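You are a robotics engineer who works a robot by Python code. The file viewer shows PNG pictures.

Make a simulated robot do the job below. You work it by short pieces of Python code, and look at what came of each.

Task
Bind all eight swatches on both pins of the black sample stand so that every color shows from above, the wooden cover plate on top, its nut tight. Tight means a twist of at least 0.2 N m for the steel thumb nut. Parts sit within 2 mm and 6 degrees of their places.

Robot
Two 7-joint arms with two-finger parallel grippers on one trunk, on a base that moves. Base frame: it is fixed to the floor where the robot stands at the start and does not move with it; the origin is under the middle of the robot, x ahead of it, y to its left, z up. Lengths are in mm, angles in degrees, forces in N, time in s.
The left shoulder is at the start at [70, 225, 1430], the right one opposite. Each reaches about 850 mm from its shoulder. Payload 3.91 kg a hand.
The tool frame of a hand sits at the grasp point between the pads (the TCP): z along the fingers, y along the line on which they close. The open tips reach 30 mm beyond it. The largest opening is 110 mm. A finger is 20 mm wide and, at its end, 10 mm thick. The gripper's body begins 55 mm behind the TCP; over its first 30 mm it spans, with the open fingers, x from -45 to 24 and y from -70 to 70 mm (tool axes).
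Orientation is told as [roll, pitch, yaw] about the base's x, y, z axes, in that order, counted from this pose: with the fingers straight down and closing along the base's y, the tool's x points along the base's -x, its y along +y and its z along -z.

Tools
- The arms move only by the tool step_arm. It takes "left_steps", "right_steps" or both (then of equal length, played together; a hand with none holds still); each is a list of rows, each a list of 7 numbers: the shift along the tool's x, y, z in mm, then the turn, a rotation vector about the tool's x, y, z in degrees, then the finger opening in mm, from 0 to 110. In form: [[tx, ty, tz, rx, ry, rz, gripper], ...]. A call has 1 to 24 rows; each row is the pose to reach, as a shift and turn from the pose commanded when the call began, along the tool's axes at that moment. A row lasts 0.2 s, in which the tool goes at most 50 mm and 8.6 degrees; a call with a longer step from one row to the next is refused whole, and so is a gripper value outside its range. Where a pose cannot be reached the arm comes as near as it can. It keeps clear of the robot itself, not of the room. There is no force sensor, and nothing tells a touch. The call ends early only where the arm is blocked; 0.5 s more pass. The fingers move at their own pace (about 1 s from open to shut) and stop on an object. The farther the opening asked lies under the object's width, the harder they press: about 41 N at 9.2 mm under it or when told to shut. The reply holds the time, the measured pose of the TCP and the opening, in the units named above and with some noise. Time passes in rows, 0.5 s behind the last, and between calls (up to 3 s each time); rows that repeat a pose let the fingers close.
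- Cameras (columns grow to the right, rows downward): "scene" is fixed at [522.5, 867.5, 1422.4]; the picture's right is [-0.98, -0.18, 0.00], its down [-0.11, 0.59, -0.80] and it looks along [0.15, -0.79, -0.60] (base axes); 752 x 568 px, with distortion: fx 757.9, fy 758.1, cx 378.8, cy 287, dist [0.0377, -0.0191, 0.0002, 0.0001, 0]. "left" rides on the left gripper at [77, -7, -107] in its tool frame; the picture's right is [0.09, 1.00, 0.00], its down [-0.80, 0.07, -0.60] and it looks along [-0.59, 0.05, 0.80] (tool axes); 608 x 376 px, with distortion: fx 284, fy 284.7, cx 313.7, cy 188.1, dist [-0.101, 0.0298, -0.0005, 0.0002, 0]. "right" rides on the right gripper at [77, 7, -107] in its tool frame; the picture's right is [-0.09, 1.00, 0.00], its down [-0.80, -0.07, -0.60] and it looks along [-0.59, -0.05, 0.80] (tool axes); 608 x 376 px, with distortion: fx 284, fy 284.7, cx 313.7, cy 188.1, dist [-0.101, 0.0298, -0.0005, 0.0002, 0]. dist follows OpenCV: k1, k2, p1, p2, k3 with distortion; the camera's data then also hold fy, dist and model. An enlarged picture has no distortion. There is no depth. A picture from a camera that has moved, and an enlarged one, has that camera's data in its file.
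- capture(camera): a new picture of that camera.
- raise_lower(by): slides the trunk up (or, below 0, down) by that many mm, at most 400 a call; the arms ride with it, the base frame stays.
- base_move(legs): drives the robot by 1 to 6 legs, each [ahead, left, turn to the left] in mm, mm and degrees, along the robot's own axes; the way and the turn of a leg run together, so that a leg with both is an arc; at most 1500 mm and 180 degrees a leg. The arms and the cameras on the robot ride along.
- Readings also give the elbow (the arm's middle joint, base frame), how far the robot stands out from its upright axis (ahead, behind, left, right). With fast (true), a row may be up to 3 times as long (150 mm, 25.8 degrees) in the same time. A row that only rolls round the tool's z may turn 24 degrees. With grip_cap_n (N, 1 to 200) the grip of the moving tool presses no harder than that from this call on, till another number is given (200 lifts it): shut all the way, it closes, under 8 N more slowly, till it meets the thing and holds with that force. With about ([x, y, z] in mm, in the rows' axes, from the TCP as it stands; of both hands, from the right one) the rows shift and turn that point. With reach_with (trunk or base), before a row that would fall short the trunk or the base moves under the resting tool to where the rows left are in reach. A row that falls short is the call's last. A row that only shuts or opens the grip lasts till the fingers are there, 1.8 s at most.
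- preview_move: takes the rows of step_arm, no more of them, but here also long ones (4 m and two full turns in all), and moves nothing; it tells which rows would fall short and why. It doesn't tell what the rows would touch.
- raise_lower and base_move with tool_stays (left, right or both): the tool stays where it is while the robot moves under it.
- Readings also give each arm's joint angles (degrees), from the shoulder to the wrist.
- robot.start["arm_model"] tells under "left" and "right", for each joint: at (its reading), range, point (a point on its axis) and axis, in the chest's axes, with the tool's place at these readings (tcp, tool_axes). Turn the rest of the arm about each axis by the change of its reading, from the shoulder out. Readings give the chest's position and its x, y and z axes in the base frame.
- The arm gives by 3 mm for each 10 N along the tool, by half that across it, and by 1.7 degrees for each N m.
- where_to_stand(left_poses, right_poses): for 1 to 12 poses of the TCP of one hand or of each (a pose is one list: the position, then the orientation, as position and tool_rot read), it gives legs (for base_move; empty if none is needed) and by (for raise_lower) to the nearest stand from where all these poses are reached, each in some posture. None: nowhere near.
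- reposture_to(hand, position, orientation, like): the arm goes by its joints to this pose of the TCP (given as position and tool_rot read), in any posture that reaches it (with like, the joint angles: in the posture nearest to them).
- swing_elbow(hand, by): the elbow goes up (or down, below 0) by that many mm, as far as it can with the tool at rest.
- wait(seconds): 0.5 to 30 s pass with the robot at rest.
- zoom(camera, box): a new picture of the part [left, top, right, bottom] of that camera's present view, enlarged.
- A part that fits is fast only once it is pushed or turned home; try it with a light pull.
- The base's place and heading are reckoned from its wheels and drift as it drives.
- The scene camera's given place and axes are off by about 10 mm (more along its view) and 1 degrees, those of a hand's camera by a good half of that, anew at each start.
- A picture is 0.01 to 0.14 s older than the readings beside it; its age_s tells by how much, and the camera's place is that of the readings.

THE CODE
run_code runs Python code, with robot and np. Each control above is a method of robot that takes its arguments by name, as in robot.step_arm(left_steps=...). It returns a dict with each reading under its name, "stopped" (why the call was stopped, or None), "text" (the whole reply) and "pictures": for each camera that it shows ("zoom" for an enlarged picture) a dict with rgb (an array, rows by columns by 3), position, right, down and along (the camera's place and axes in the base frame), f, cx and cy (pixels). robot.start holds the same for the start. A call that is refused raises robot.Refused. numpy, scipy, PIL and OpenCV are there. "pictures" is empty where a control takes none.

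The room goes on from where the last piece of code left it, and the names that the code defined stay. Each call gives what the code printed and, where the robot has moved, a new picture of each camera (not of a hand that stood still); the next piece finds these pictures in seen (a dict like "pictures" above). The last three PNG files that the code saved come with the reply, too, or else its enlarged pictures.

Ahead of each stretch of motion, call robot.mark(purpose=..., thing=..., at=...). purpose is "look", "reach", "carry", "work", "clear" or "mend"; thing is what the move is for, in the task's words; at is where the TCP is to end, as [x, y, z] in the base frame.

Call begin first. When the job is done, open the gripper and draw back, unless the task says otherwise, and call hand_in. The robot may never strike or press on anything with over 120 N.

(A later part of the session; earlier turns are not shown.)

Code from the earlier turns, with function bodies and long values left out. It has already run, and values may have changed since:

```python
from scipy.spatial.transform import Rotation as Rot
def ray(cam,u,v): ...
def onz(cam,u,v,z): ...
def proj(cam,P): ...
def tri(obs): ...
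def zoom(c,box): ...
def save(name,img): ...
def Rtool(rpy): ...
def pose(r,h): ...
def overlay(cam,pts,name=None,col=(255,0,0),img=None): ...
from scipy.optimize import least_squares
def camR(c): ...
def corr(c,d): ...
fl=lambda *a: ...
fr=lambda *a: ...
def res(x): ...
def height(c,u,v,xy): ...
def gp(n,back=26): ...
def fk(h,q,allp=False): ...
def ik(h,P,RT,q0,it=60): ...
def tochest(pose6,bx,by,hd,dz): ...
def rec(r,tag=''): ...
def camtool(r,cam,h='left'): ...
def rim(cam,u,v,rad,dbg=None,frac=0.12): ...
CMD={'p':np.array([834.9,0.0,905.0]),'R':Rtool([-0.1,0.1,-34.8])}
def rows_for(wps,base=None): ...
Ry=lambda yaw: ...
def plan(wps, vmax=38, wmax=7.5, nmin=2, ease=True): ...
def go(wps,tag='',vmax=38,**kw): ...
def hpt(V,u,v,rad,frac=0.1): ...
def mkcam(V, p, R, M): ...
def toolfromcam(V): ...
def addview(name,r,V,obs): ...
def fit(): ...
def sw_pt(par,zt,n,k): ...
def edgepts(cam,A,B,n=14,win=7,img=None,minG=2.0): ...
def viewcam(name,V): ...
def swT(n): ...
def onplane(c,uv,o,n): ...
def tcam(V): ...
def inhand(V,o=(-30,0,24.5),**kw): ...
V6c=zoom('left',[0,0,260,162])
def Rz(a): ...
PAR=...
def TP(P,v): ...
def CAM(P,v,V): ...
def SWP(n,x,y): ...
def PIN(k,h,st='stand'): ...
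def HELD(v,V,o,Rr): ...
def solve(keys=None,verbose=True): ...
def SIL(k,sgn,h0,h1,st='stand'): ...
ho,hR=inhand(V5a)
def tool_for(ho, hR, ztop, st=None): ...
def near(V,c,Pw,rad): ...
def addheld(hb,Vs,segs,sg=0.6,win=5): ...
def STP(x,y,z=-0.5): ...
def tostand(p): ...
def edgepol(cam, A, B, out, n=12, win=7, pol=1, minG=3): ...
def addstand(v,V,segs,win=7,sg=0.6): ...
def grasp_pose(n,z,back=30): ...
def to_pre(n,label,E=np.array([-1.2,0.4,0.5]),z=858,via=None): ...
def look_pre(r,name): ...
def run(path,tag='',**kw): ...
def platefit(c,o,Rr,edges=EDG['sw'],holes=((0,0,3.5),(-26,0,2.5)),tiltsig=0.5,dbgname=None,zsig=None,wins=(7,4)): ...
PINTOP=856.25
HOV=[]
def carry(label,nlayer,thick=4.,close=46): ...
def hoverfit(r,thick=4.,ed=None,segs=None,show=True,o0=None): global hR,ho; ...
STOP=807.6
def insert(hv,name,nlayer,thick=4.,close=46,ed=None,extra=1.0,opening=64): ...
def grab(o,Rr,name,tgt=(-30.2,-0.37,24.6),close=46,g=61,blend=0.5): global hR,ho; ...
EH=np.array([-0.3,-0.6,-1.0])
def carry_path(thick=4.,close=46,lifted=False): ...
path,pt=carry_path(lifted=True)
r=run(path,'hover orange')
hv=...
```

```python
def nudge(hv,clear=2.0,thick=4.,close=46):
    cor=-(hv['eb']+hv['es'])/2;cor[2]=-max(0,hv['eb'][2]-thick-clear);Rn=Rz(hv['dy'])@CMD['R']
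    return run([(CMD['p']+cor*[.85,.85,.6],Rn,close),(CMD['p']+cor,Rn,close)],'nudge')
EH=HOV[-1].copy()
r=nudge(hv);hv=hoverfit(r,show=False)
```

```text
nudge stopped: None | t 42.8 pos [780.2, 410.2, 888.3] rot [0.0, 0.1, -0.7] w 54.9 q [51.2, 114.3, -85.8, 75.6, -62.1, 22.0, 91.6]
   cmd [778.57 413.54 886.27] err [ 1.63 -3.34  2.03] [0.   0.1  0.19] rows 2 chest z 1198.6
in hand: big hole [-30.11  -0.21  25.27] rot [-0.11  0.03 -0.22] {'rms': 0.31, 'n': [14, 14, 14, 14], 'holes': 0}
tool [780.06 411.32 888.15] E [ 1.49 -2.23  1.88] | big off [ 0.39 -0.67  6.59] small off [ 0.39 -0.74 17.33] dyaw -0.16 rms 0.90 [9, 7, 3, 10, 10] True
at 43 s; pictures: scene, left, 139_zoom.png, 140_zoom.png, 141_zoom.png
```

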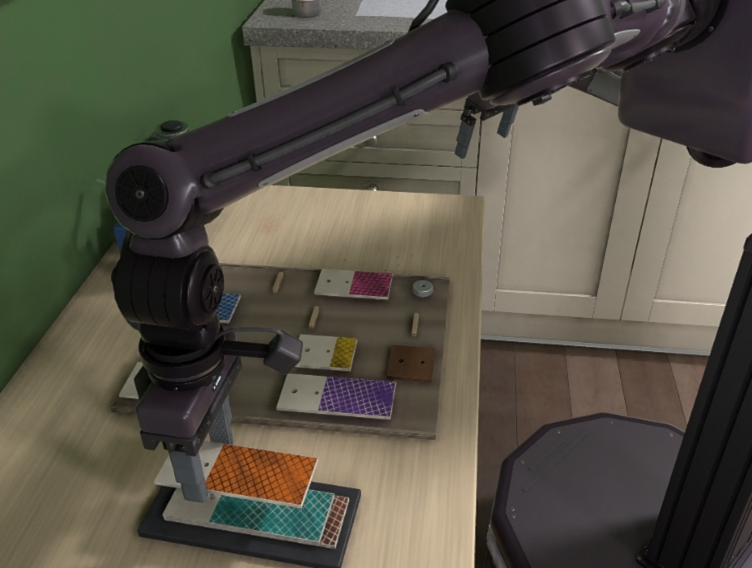

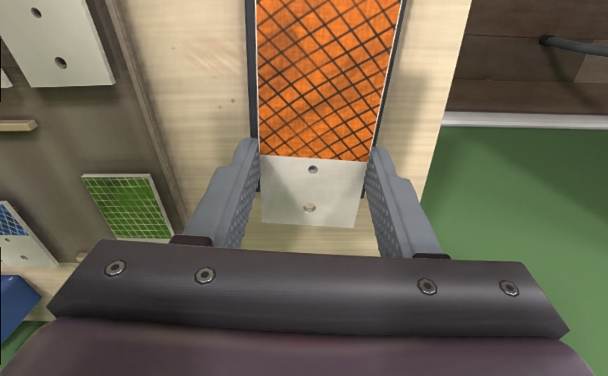

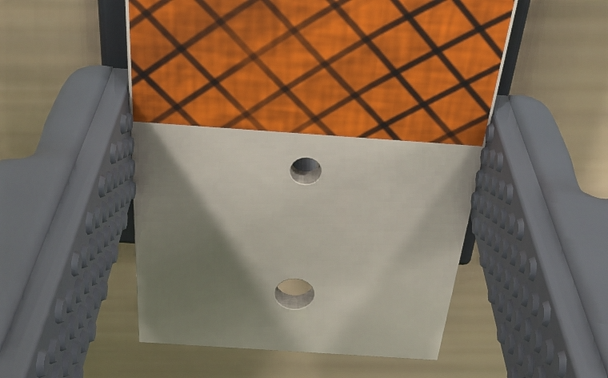

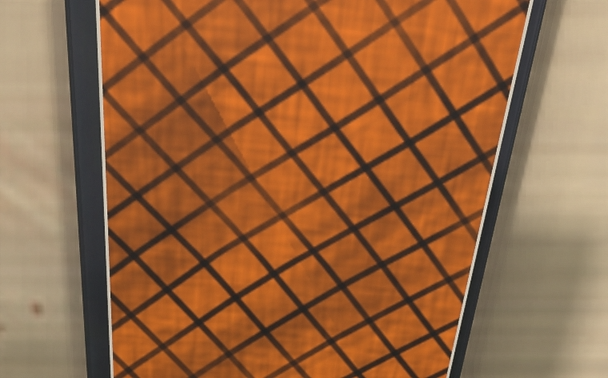

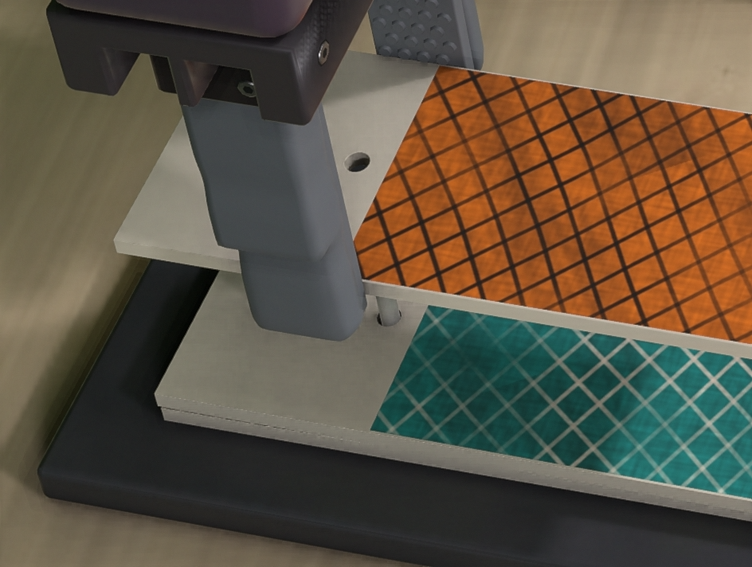

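```python
r=insert(hv,'orange swatch',2)
```

```text
insert orange swatch stopped: None | t 44.9 pos [779.2, 411.2, 847.6] rot [0.0, -0.1, -1.2] w 54.9 q [52.2, 110.7, -92.8, 73.8, -55.1, 22.1, 93.5]
   cmd [778.18 414.25 842.77] err [ 1.02 -3.05  4.83] [-0.   -0.1  -0.15] rows 9 chest z 1198.4
in hand: big hole [-29.99  -0.23  25.06] rot [-0.12  0.01 -0.24] {'rms': 0.11, 'n': [14, 14, 13, 14], 'holes': 0}
descent 43.5, short by 3.0
release stopped: None | t 45.7 pos [778.5, 413.1, 845.1] rot [0.0, 0.2, -1.2] w 63.7 q [52.2, 110.7, -93.2, 74.0, -54.8, 22.1, 93.6]
   cmd [778.18 414.25 842.77] err [ 0.32 -1.15  2.33] [ 0.    0.2  -0.15] rows 1 chest z 1198.9
at 46 s; pictures: scene, left, a.png, b.png
```

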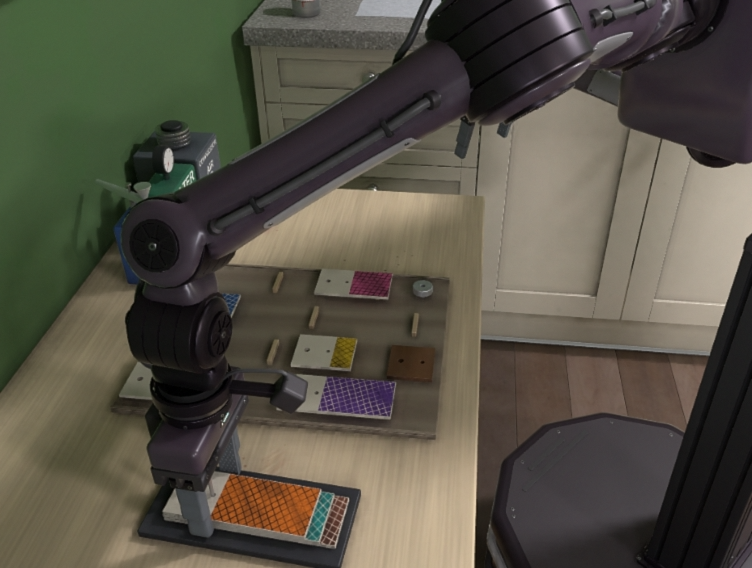

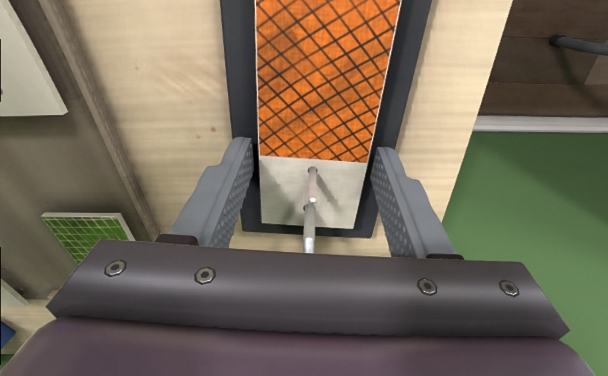

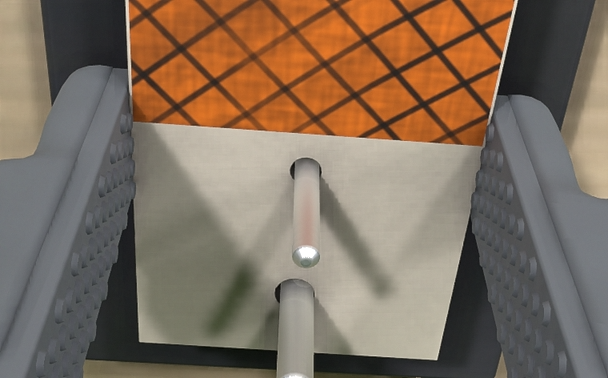

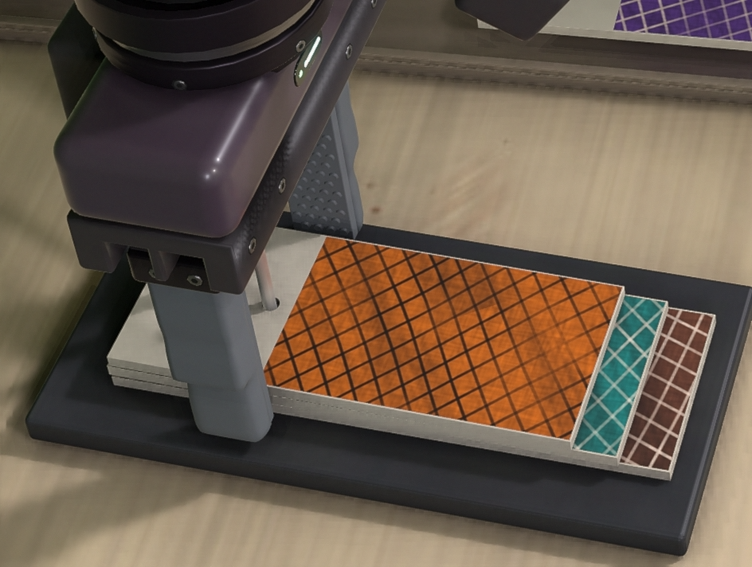

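```python
CMD['p']=CMD['p']+[0.8,-1.6,2.1];ETYP=np.array([0.,0,0]);EH=np.array([0.2,-0.2,0])
def check(path):
    pv=robot.preview_move(left_steps=rows_for(path[:24]))['text']
    if 'every row' not in pv:print(pv);raise RuntimeError('reach')
def to_pre(n,label,z=859,back=30,g=64,zend=841):
    p0=CMD['p'].copy();R_0=CMD['R'];pg,Rg=grasp_pose(n,z,back)
    d=pg-p0;d[2]=0;L=np.linalg.norm(d);u=d/L
    wps=[(np.r_[p0[:2]+u[:2]*3,880],R_0,CMD['g']),(np.r_[p0[:2]+u[:2]*30,898],R_0,g),(np.r_[pg[:2]-u[:2]*30,z+22],Rg,g),(pg,Rg,g)]
    path=plan(wps);check(path)
    robot.mark(purpose='reach',thing=label,at=[round(float(pg[0])),round(float(pg[1])),zend])
    return run(path,'pre '+n)
def carry(label,nlayer,thick=4.,close=46):
    path,pt=carry_path(thick,close);check(path)
    robot.mark(purpose='carry',thing=label,at=[round(float(pt[0])),round(float(pt[1])),round(STOP+4*nlayer+thick+float(ho[2]))])
    return run(path,'hover '+label)
r=to_pre('purple','purple swatch');o,Rr=look_pre(r,'purple')
```

```text
pre purple stopped: None | t 47.3 pos [716.6, 251.2, 857.8] rot [0.0, 0.1, 3.7] w 63.7 q [57.4, 121.5, -90.0, 113.6, -57.6, 4.3, 121.8]
   cmd [717.01 252.55 859.  ] err [-0.41 -1.35 -1.2 ] [-0.01  0.1  -0.11] rows 6 chest z 1198.3
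swatch in tool frame [-31.72   1.64  41.36] [ 0.07 -0.05 -0.11] {'rms': 0.74, 'n': [14, 14, 10, 14], 'holes': 2}
at 47 s; pictures: scene, left, a.png
```

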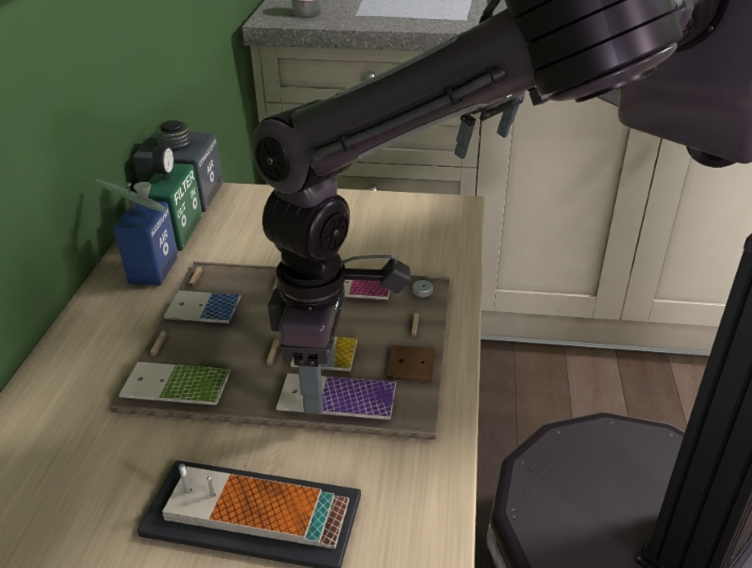

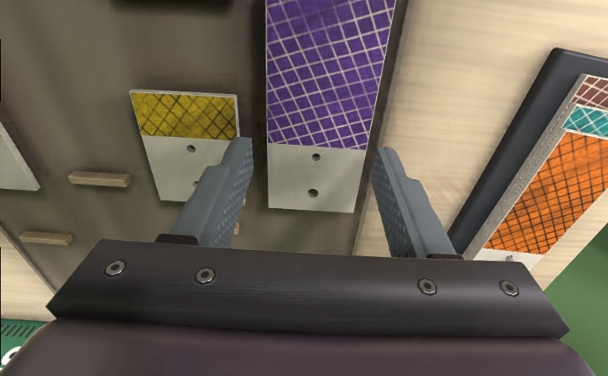

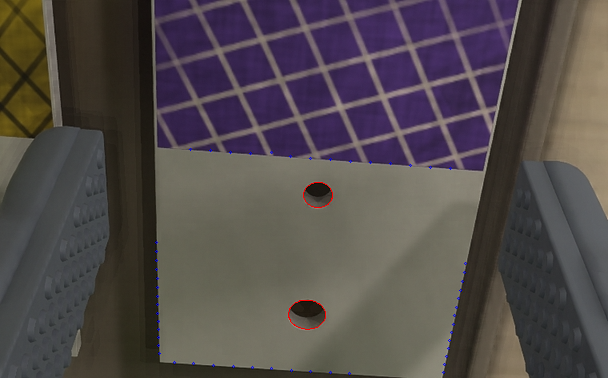

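```python
def okgrip(r):return 53<r['left_gripper_width']<56.5 and abs(ho[1])<1.2 and 21.5<ho[2]<27 and abs(ho[0]+30)<4
r=grab(o,Rr,'purple')
if okgrip(r):
    r=carry('purple swatch',3);hv=hoverfit(r)
```

```text
E now [-1.6  -1.85 -2.17]
grab purple stopped: None | t 48.9 pos [718.1, 252.4, 842.2] rot [0.1, 0.1, 3.8] w 55.2 q [59.4, 119.2, -93.8, 111.4, -56.1, 2.7, 121.1]
   cmd [717.6  253.57 841.15] err [ 0.5  -1.17  1.05] [ 0.09  0.11 -0.3 ] rows 5 chest z 1202.4
in hand: big hole [-29.01  -0.33  25.97] rot [-0.16 -0.13 -0.49] {'rms': 0.36, 'n': [14, 14, 14, 13], 'holes': 2}
hover purple swatch stopped: None | t 51.1 pos [780.4, 411.8, 888.3] rot [0.2, 0.0, -0.5] w 55.2 q [51.7, 114.2, -86.2, 75.8, -62.0, 21.6, 92.0]
   cmd [780.53 412.27 889.72] err [-0.13 -0.47 -1.42] [ 0.2  -0.    0.05] rows 9 chest z 1199.6
in hand: big hole [-29.1   -0.33  26.14] rot [-0.13 -0.11 -0.46] {'rms': 0.23, 'n': [14, 14, 14, 13], 'holes': 0}
tool [780.17 410.84 888.13] E [-0.36 -1.43 -1.58] | big off [-0.46 -1.04  5.77] small off [-0.46 -1.12 16.39] dyaw -0.20 rms 0.70 [9, 7, 3, 10, 9] True
at 51 s; pictures: scene, left, b.png, a.png
```

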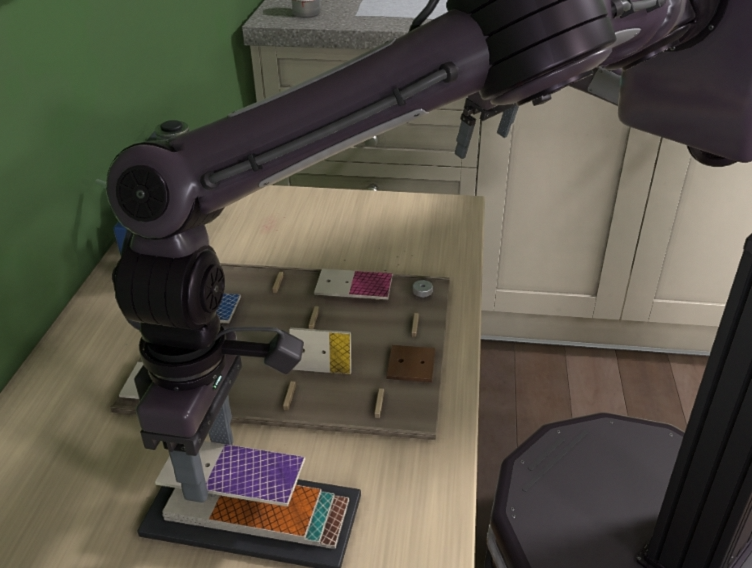

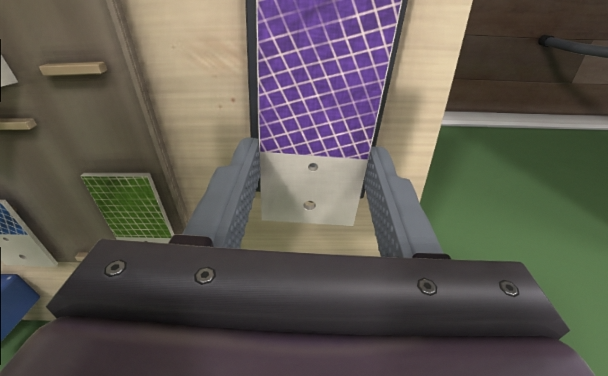

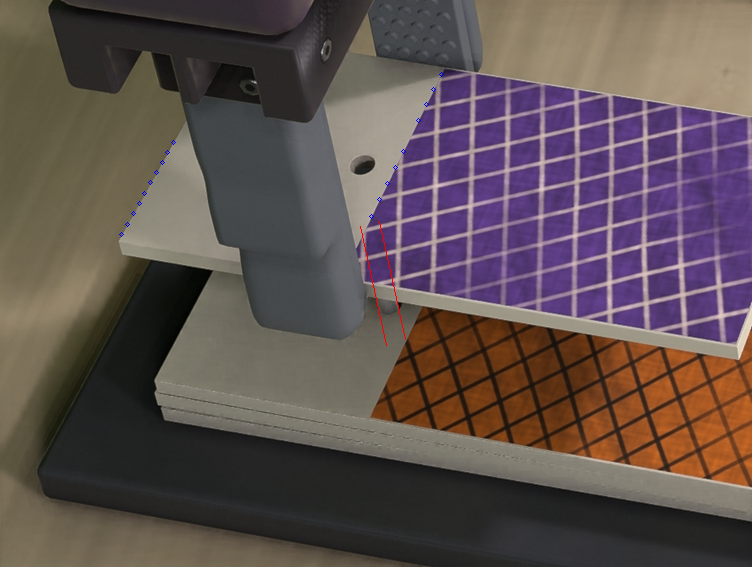

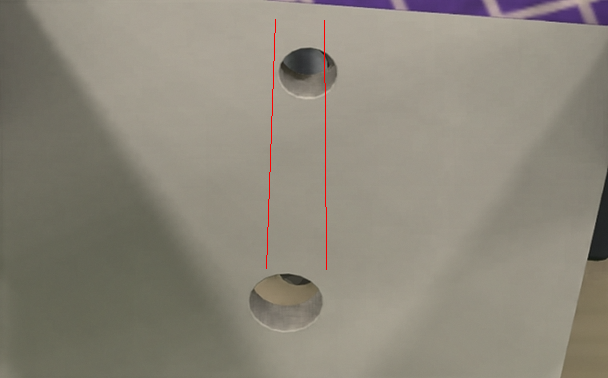

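```python
Y1=zoom('scene',[265,305,390,399]);Y2=zoom('left',[0,30,120,140])
```

```text
at 51 s; pictures: 162_zoom.png, 163_zoom.png
```

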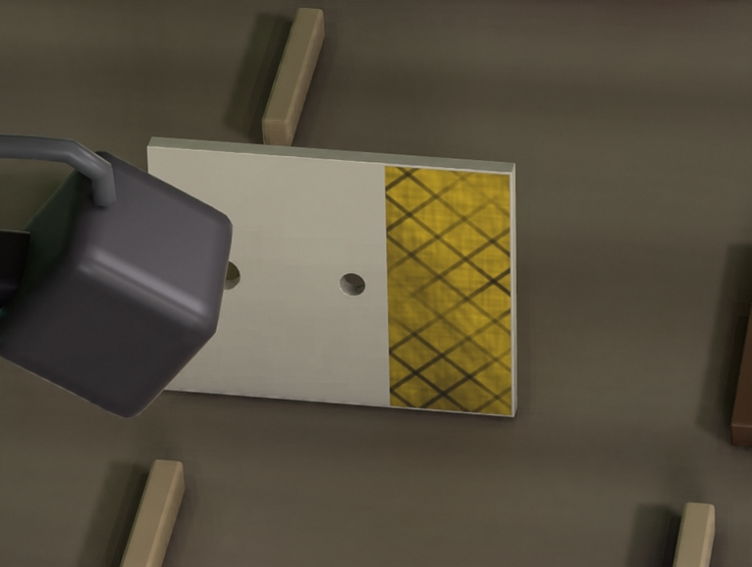

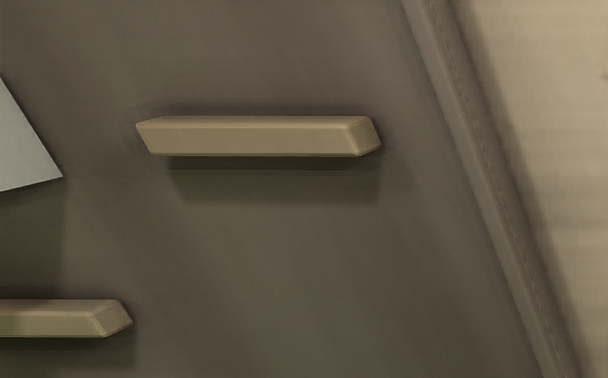

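```python
r=insert(hv,'purple swatch',3)
Y1=zoom('scene',[265,305,390,399])
```

```text
insert purple swatch stopped: None | t 52.8 pos [781.5, 411.6, 852.8] rot [0.1, 0.0, -1.0] w 55.2 q [52.3, 110.7, -92.2, 73.5, -56.0, 22.1, 93.2]
   cmd [780.99 413.35 851.01] err [ 0.51 -1.75  1.79] [ 0.1  -0.   -0.26] rows 8 chest z 1199.7
in hand: big hole [-29.02  -0.34  25.97] rot [-0.13 -0.16 -0.48] {'rms': 0.7, 'n': [14, 14, 13, 13], 'holes': 0}
descent 38.7, short by 3.4
release stopped: None | t 53.9 pos [780.9, 412.8, 850.0] rot [0.1, 0.0, -1.0] w 63.7 q [52.4, 110.7, -92.6, 73.6, -55.6, 22.0, 93.3]
   cmd [780.99 413.35 851.01] err [-0.09 -0.55 -1.01] [ 0.1  -0.   -0.26] rows 1 chest z 1199.6
at 54 s; pictures: scene, left, a.png, b.png
```

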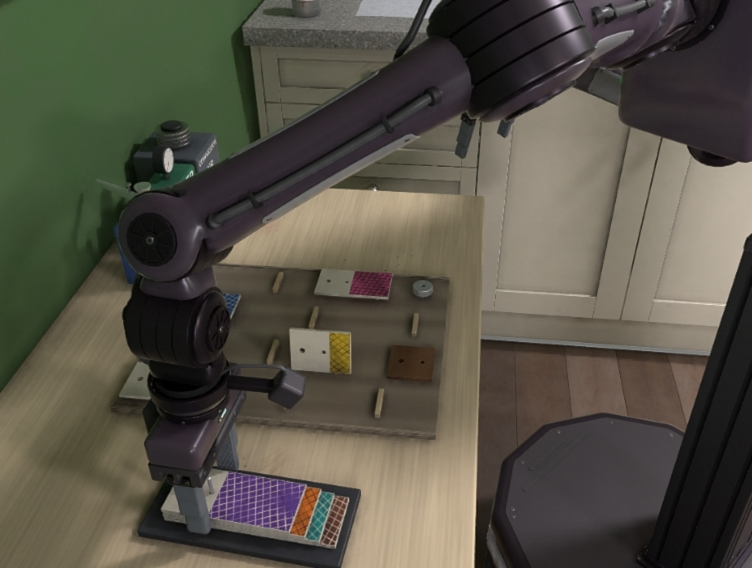

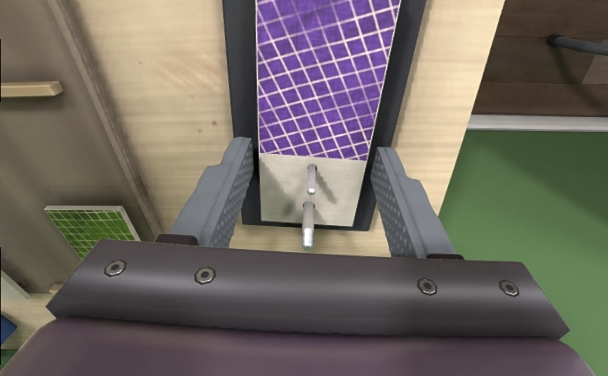

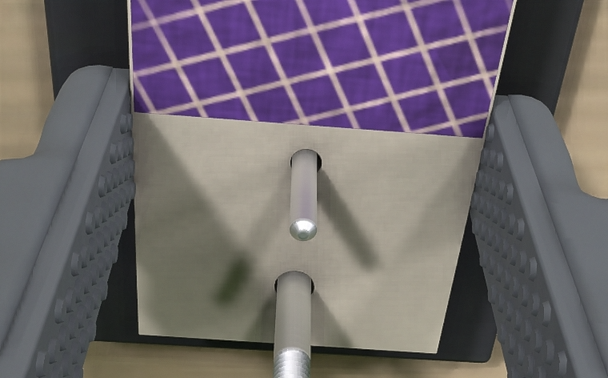

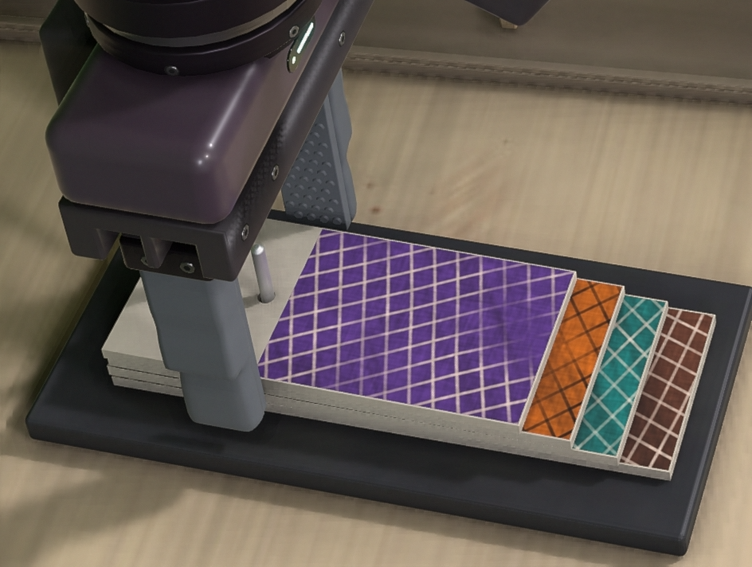

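```python
cY=corr(Y1,PAR['S']);save('a.png',Y1['rgb'])
obj=np.array([[14,-28,0],[-58,-28,0],[-58,28,0],[-33,-28,0],[-33,28,0],[-26,0,0],[14,-28,-4],[-58,-28,-4]],float)
img=np.array([[148,148],[515,172],[516,417],[385,165],[389,407],[352,284],[151,137],[516,163]],float)
def rs(x):
    Rr=Rz(x[3])@Rot.from_euler('x',x[4],degrees=True).as_matrix();o=obj.copy();o[o[:,0]==-58,0]=14-x[5]
    P=x[:3]+o@Rr.T;low=x[:3]+Rr@[0,28,-4]
    return np.r_[(proj(cY,P)-img).ravel()/1.5,(low[2]-802.5)/1.0]
s=least_squares(rs,[750,200,830,4,-75,72]);print(s.x,s.fun)
YO=s.x[:3];YR=Rz(s.x[3])@Rot.from_euler('x',s.x[4],degrees=True).as_matrix()
for nm,q in(('top front far',(14,-28,0)),('top front near',(-58,-28,0)),('bot back far',(14,28,-4)),('bot back near',(-58,28,-4)),('bot front far',(14,28,0))):print(nm,YO+YR@q)
# rests: teal's and purple's battens
for uv in((298,9),(324,10),(263,120),(292,122),(155,461),(183,462),(687,504),(714,505)):print(uv,onz(cY,*uv,811.5))
c=CAM(PAR,'V6',V6c);print([onz(c,*uv,811.5) for uv in((207,228),(330,229),(194,236),(321,237))])
```

```text
[751.05 201.83 830.39   3.84 -80.44  72.33] [-0.98 -0.52 -0.83  0.64  0.16 -0.05 -0.37 -0.73  1.    0.26  0.27  0.53  0.13  0.04  0.66 -0.25 -0.38]
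top front far [765.33 198.12 858.  ]
top front near [693.49 193.3  858.  ]
bot back far [764.97 203.47 802.12]
bot back near [693.13 198.64 802.12]
bot front far [764.7  207.41 802.78]
(298, 9) [765.78  92.66 811.5 ]
(324, 10) [760.07  92.01 811.5 ]
(263, 120) [763.24 131.25 811.5 ]
(292, 122) [757.   130.83 811.5 ]
(155, 461) [756.44 236.19 811.5 ]
(183, 462) [751.01 235.51 811.5 ]
(687, 504) [652.7 229.7 811.5]
(714, 505) [647.56 229.05 811.5 ]
[array([790.63, 170.94, 811.5 ]), array([787.88, 209.25, 811.5 ]), array([793.55, 165.77, 811.5 ]), array([790.66, 205.65, 811.5 ])]
at 54 s; pictures: a.png
```

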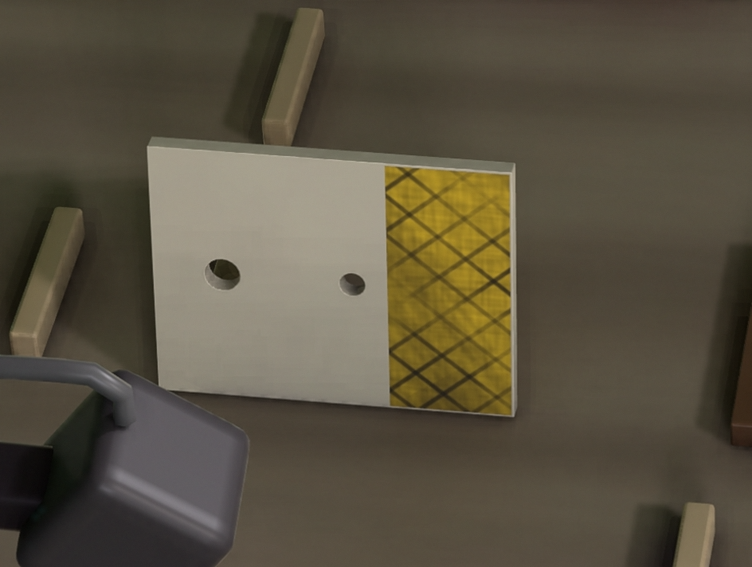

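```python
p0=CMD['p'].copy();Rg=Ry(3.8)
path=plan([(p0+[-1,-3,30],CMD['R'],64),([770,385,898],CMD['R'],64),([730,285,885],Rg,64),([726.5,250,878],Rg,64)])
path+=[(np.array([726.5+(250-y)*0.066,y,878]),Rg,64) for y in(243,238,233,228,223,219)]
check(path)
robot.mark(purpose='mend',thing='yellow swatch',at=[729,219,878])
r=run(path,'tip yellow back')
Y2=zoom('scene',[265,305,390,399]);Y3=zoom('left',[130,80,330,204])
```

```text
tip yellow back stopped: None | t 56.8 pos [729.2, 217.8, 878.3] rot [0.2, 0.3, 3.4] w 63.7 q [59.5, 118.6, -84.6, 115.6, -64.6, 3.7, 126.7]
   cmd [728.55 219.   878.  ] err [ 0.65 -1.2   0.3 ] [ 0.18  0.31 -0.4 ] rows 12 chest z 1199.9
at 57 s; pictures: scene, left, 172_zoom.png, 173_zoom.png
```

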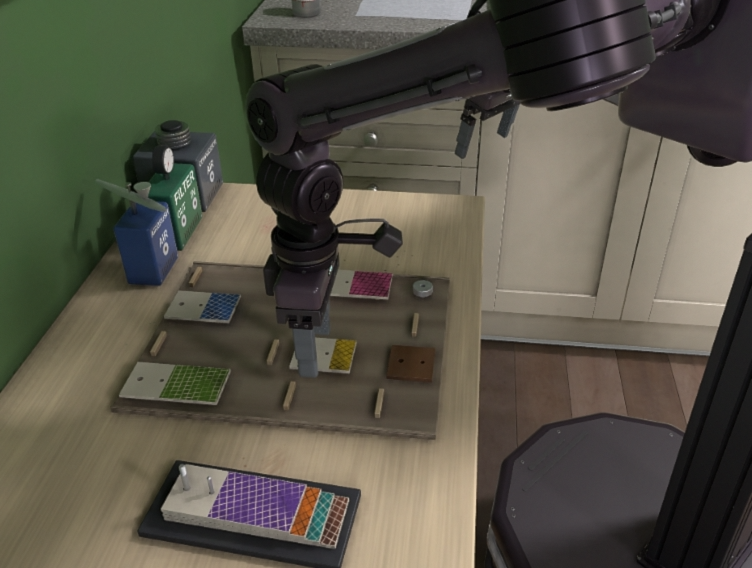

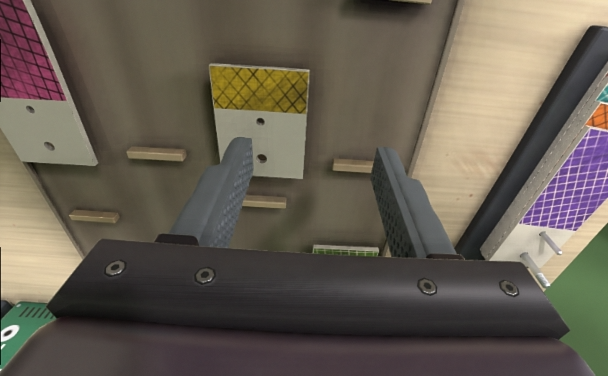

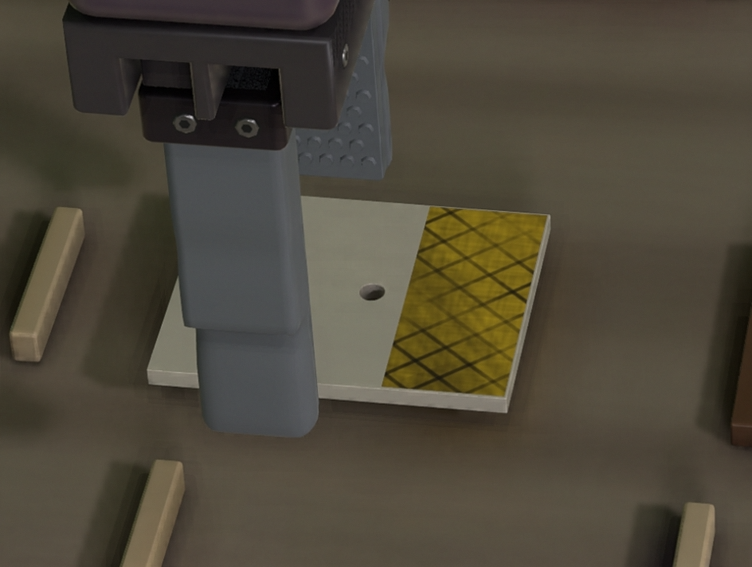

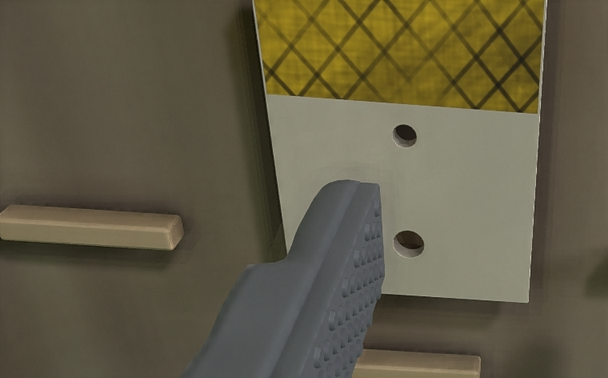

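```python
cY=corr(Y2,PAR['S']);P=[onz(cY,*uv,PAR['zt'][0]) for uv in((147,369),(507,399),(551,214),(372,292))]
ax=P[0]-P[1];ya=np.degrees(np.arctan2(ax[1],ax[0]));b=P[3]+Rz(ya)@[26,0,0];PAR['yellow']=np.array([b[0],b[1],ya]);print(PAR['yellow'],np.linalg.norm(ax))
pg,Rg=grasp_pose('green',859)
path=plan([(np.r_[pg[:2]-[35,9],876],Rg,68),(pg,Rg,68)]);check(path)
robot.mark(purpose='reach',thing='green swatch',at=[899,264,841])
r=run(path,'pre green');o,Rr=look_pre(r,'green')
```

```text
[751.67 186.56   3.2 ] 71.9615651596857
pre green stopped: None | t 58.6 pos [899.1, 263.2, 863.2] rot [0.0, 0.1, 3.4] w 67.8 q [55.9, 89.6, -70.5, 64.7, -76.4, 5.9, 104.0]
   cmd [899.49 264.21 859.  ] err [-0.39 -1.01  4.2 ] [-0.01  0.1  -0.28] rows 5 chest z 1201.0
swatch in tool frame [-31.     0.97  47.2 ] [-0.11  0.06  0.22] {'rms': 0.32, 'n': [14, 14, 14, 14], 'holes': 2}
at 59 s; pictures: scene, left, a.png
```

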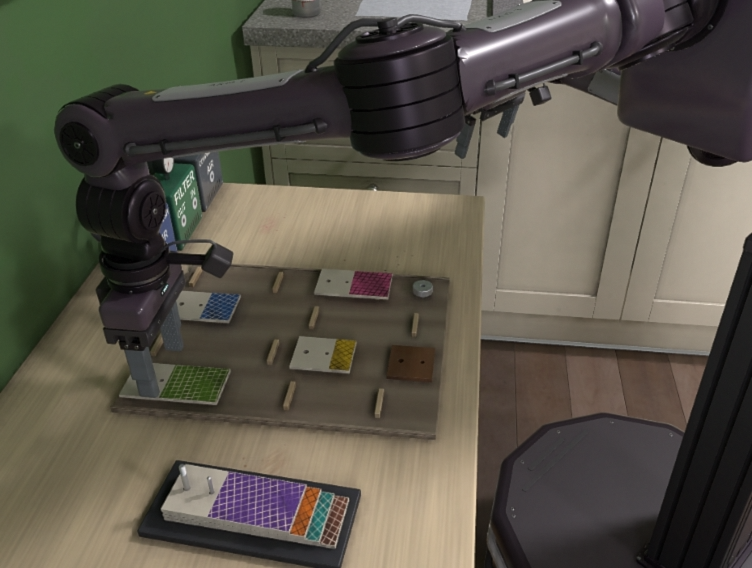

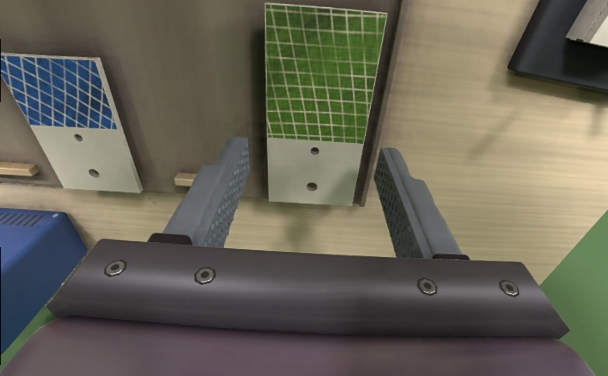

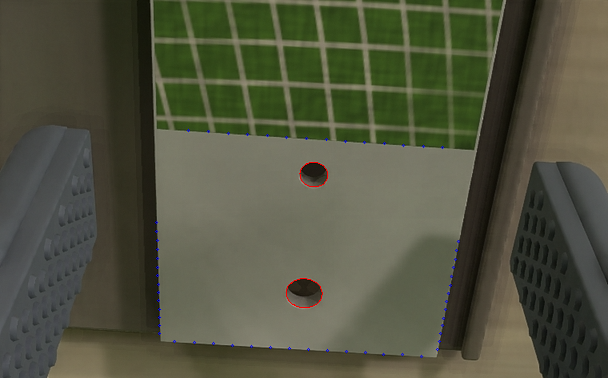

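```python
EH=np.array([0.0,-0.9,-0.8])
r=grab(o,Rr,'green',g=68,blend=0.85)
if okgrip(r):
    r=carry('green swatch',4);hv=hoverfit(r)
```

```text
E now [-0.93 -1.13  3.67]
grab green stopped: None | t 60.3 pos [900.1, 264.3, 839.7] rot [-0.1, 0.1, 4.3] w 54.6 q [53.6, 87.8, -71.8, 62.8, -73.1, 7.0, 105.0]
   cmd [899.43 264.3  839.52] err [ 0.67 -0.    0.18] [-0.11  0.09 -0.01] rows 5 chest z 1201.1
in hand: big hole [-30.54  -0.45  24.14] rot [-0.59 -0.21 -0.73] {'rms': 0.32, 'n': [14, 14, 14, 14], 'holes': 2}
hover green swatch stopped: None | t 62.6 pos [780.6, 411.6, 889.1] rot [0.1, -0.1, -0.2] w 54.6 q [56.1, 114.0, -87.7, 75.0, -64.6, 19.9, 90.5]
   cmd [779.2  412.97 888.69] err [ 1.4  -1.37  0.41] [ 0.1 -0.1  0.1] rows 10 chest z 1199.8
in hand: big hole [-30.72  -0.43  24.37] rot [-0.51 -0.31 -0.67] {'rms': 0.36, 'n': [14, 14, 14, 14], 'holes': 0}
tool [779.6  411.45 888.05] E [ 0.4  -1.52 -0.64] | big off [ 0.59 -0.48  7.45] small off [ 0.59 -0.61 17.98] dyaw -0.28 rms 0.56 [9, 7, 3, 10, 10] False
at 63 s; pictures: scene, left, b.png, a.png
```

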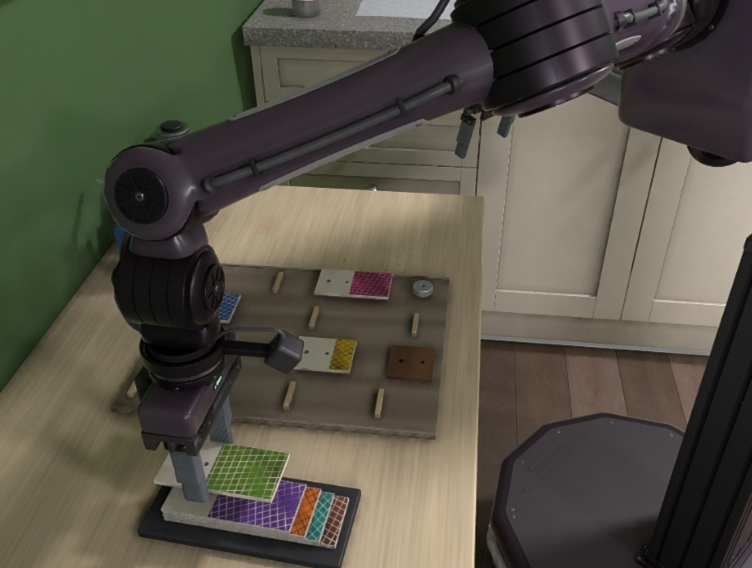

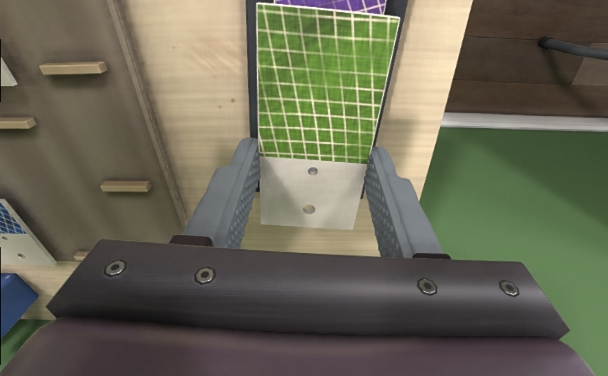

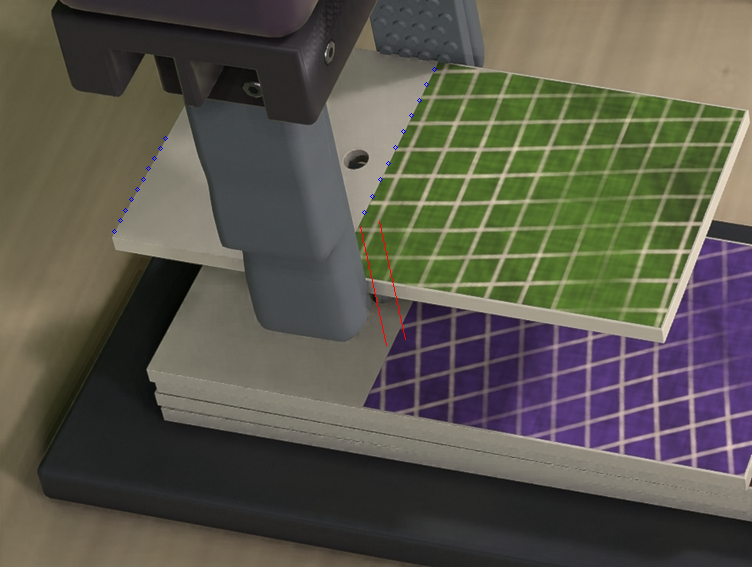

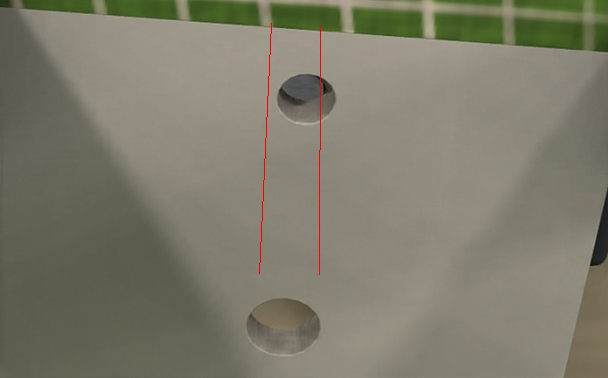

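```python
r=insert(hv,'green swatch',4,opening=68)
```

```text
insert green swatch stopped: None | t 64.5 pos [778.5, 412.2, 856.6] rot [0.2, -0.2, -0.7] w 54.6 q [56.8, 111.4, -93.8, 73.6, -58.5, 20.4, 91.8]
   cmd [778.61 413.52 853.24] err [-0.11 -1.32  3.36] [ 0.2  -0.2  -0.12] rows 8 chest z 1200.3
in hand: big hole [-30.53  -0.46  24.13] rot [-0.49 -0.16 -0.7 ] {'rms': 0.65, 'n': [14, 14, 13, 14], 'holes': 0}
descent 35.5, short by 4.0
NOT RELEASED
at 65 s; pictures: scene, left, a.png, b.png
```

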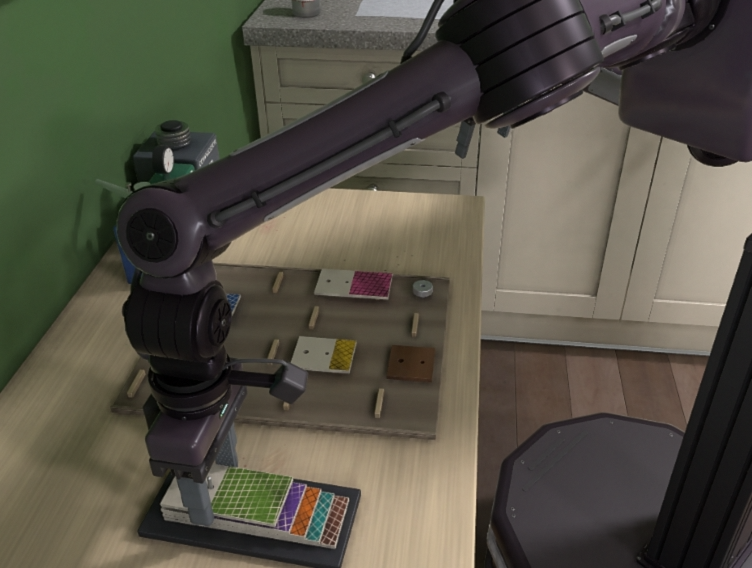

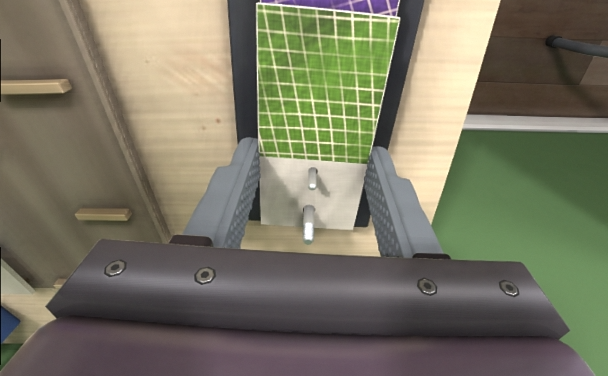

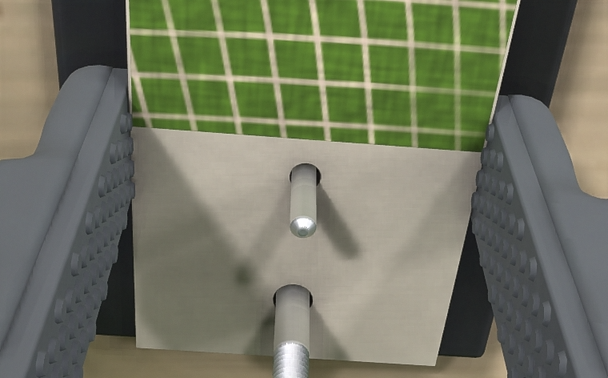

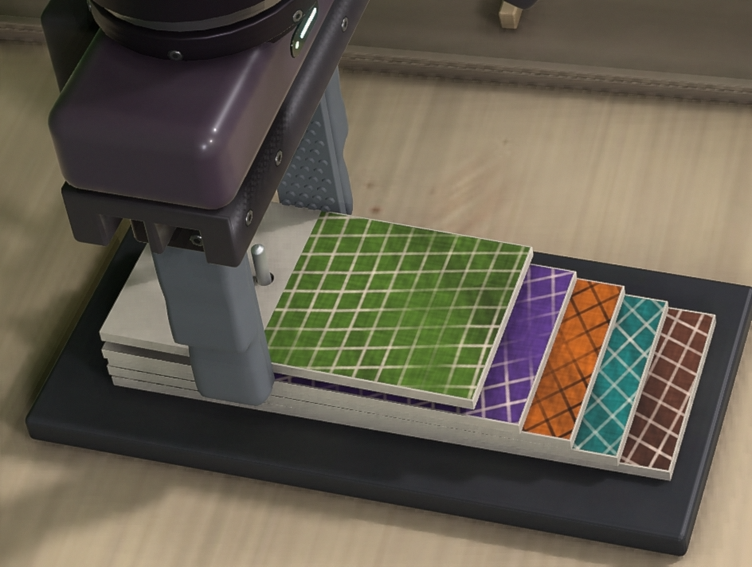

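```python
robot.mark(purpose='clear',thing='green swatch',at=[779,413,853])
r=run([(CMD['p']+[0,0,-0.5],CMD['R'],46),(CMD['p']+[0,0,-0.5],CMD['R'],68)],'release')
save('b.png',zoom('scene',[130,440,360,568])['rgb'])
r=to_pre('magenta','magenta swatch',g=68);o,Rr=look_pre(r,'magenta')
```

```text
release stopped: None | t 65.7 pos [777.8, 412.5, 853.7] rot [0.2, -0.1, -0.7] w 67.8 q [56.9, 111.2, -94.3, 73.6, -58.1, 20.4, 92.0]
   cmd [778.61 413.52 852.74] err [-0.81 -1.02  0.96] [ 0.2  -0.1  -0.12] rows 2 chest z 1200.5
pre magenta stopped: None | t 68.5 pos [731.7, 36.9, 856.1] rot [0.0, 0.0, 3.3] w 67.8 q [62.4, 91.3, -79.9, 121.7, -74.7, -8.7, 157.4]
   cmd [730.77  36.92 859.  ] err [ 0.93 -0.02 -2.9 ] [ 0.    0.   -0.37] rows 12 chest z 1203.3
swatch in tool frame [-30.01   1.19  40.72] [-0.13  0.03  0.3 ] {'rms': 0.33, 'n': [14, 14, 14, 14], 'holes': 2}
at 68 s; pictures: scene, left, b.png, a.png
```

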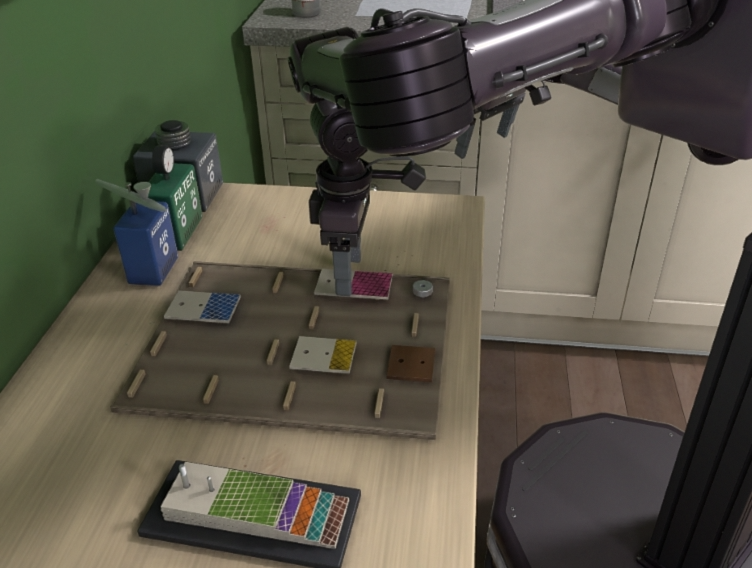

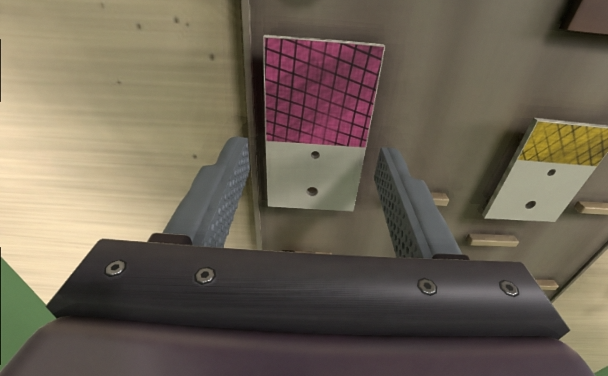

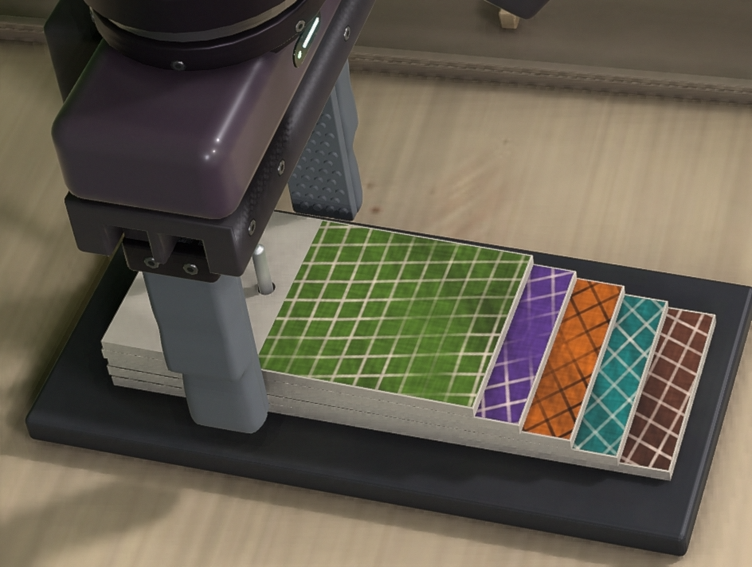

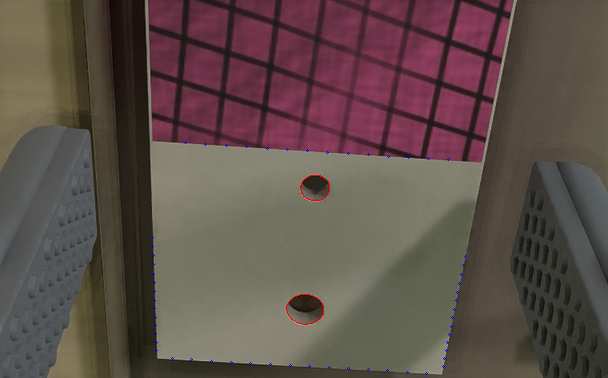

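```python
EH=np.array([0.1,-1.2,-0.6])
r=grab(o,Rr,'magenta',g=68,blend=0.85)
if okgrip(r):
    r=carry('magenta swatch',5);hv=hoverfit(r)
```

```text
E now [ 0.07 -1.3  -2.82]
grab magenta stopped: None | t 70.2 pos [729.6, 36.5, 839.8] rot [-0.1, 0.2, 4.2] w 54.9 q [60.5, 90.2, -81.3, 119.9, -71.8, -10.1, 157.1]
   cmd [730.56  37.   840.49] err [-0.96 -0.5  -0.69] [-0.11  0.19 -0.17] rows 5 chest z 1203.3
in hand: big hole [-30.38  -0.34  23.46] rot [-0.35 -0.17 -0.52] {'rms': 0.36, 'n': [14, 14, 14, 14], 'holes': 2}
hover magenta swatch stopped: None | t 73.5 pos [780.3, 410.5, 886.5] rot [-0.1, 0.2, -0.6] w 54.9 q [52.8, 113.7, -87.1, 75.1, -62.4, 21.4, 91.3]
   cmd [779.26 413.28 887.81] err [ 1.04 -2.78 -1.31] [-0.1   0.2  -0.09] rows 15 chest z 1201.3
in hand: big hole [-30.56  -0.31  23.76] rot [-0.29 -0.2  -0.47] {'rms': 0.33, 'n': [14, 14, 14, 14], 'holes': 0}
tool [779.64 411.48 886.75] E [ 0.38 -1.79 -1.06] | big off [ 0.36 -0.55  6.63] small off [ 0.36 -0.57 17.32] dyaw -0.04 rms 0.86 [9, 7, 3, 10, 10] True
at 74 s; pictures: scene, left, b.png, a.png
```

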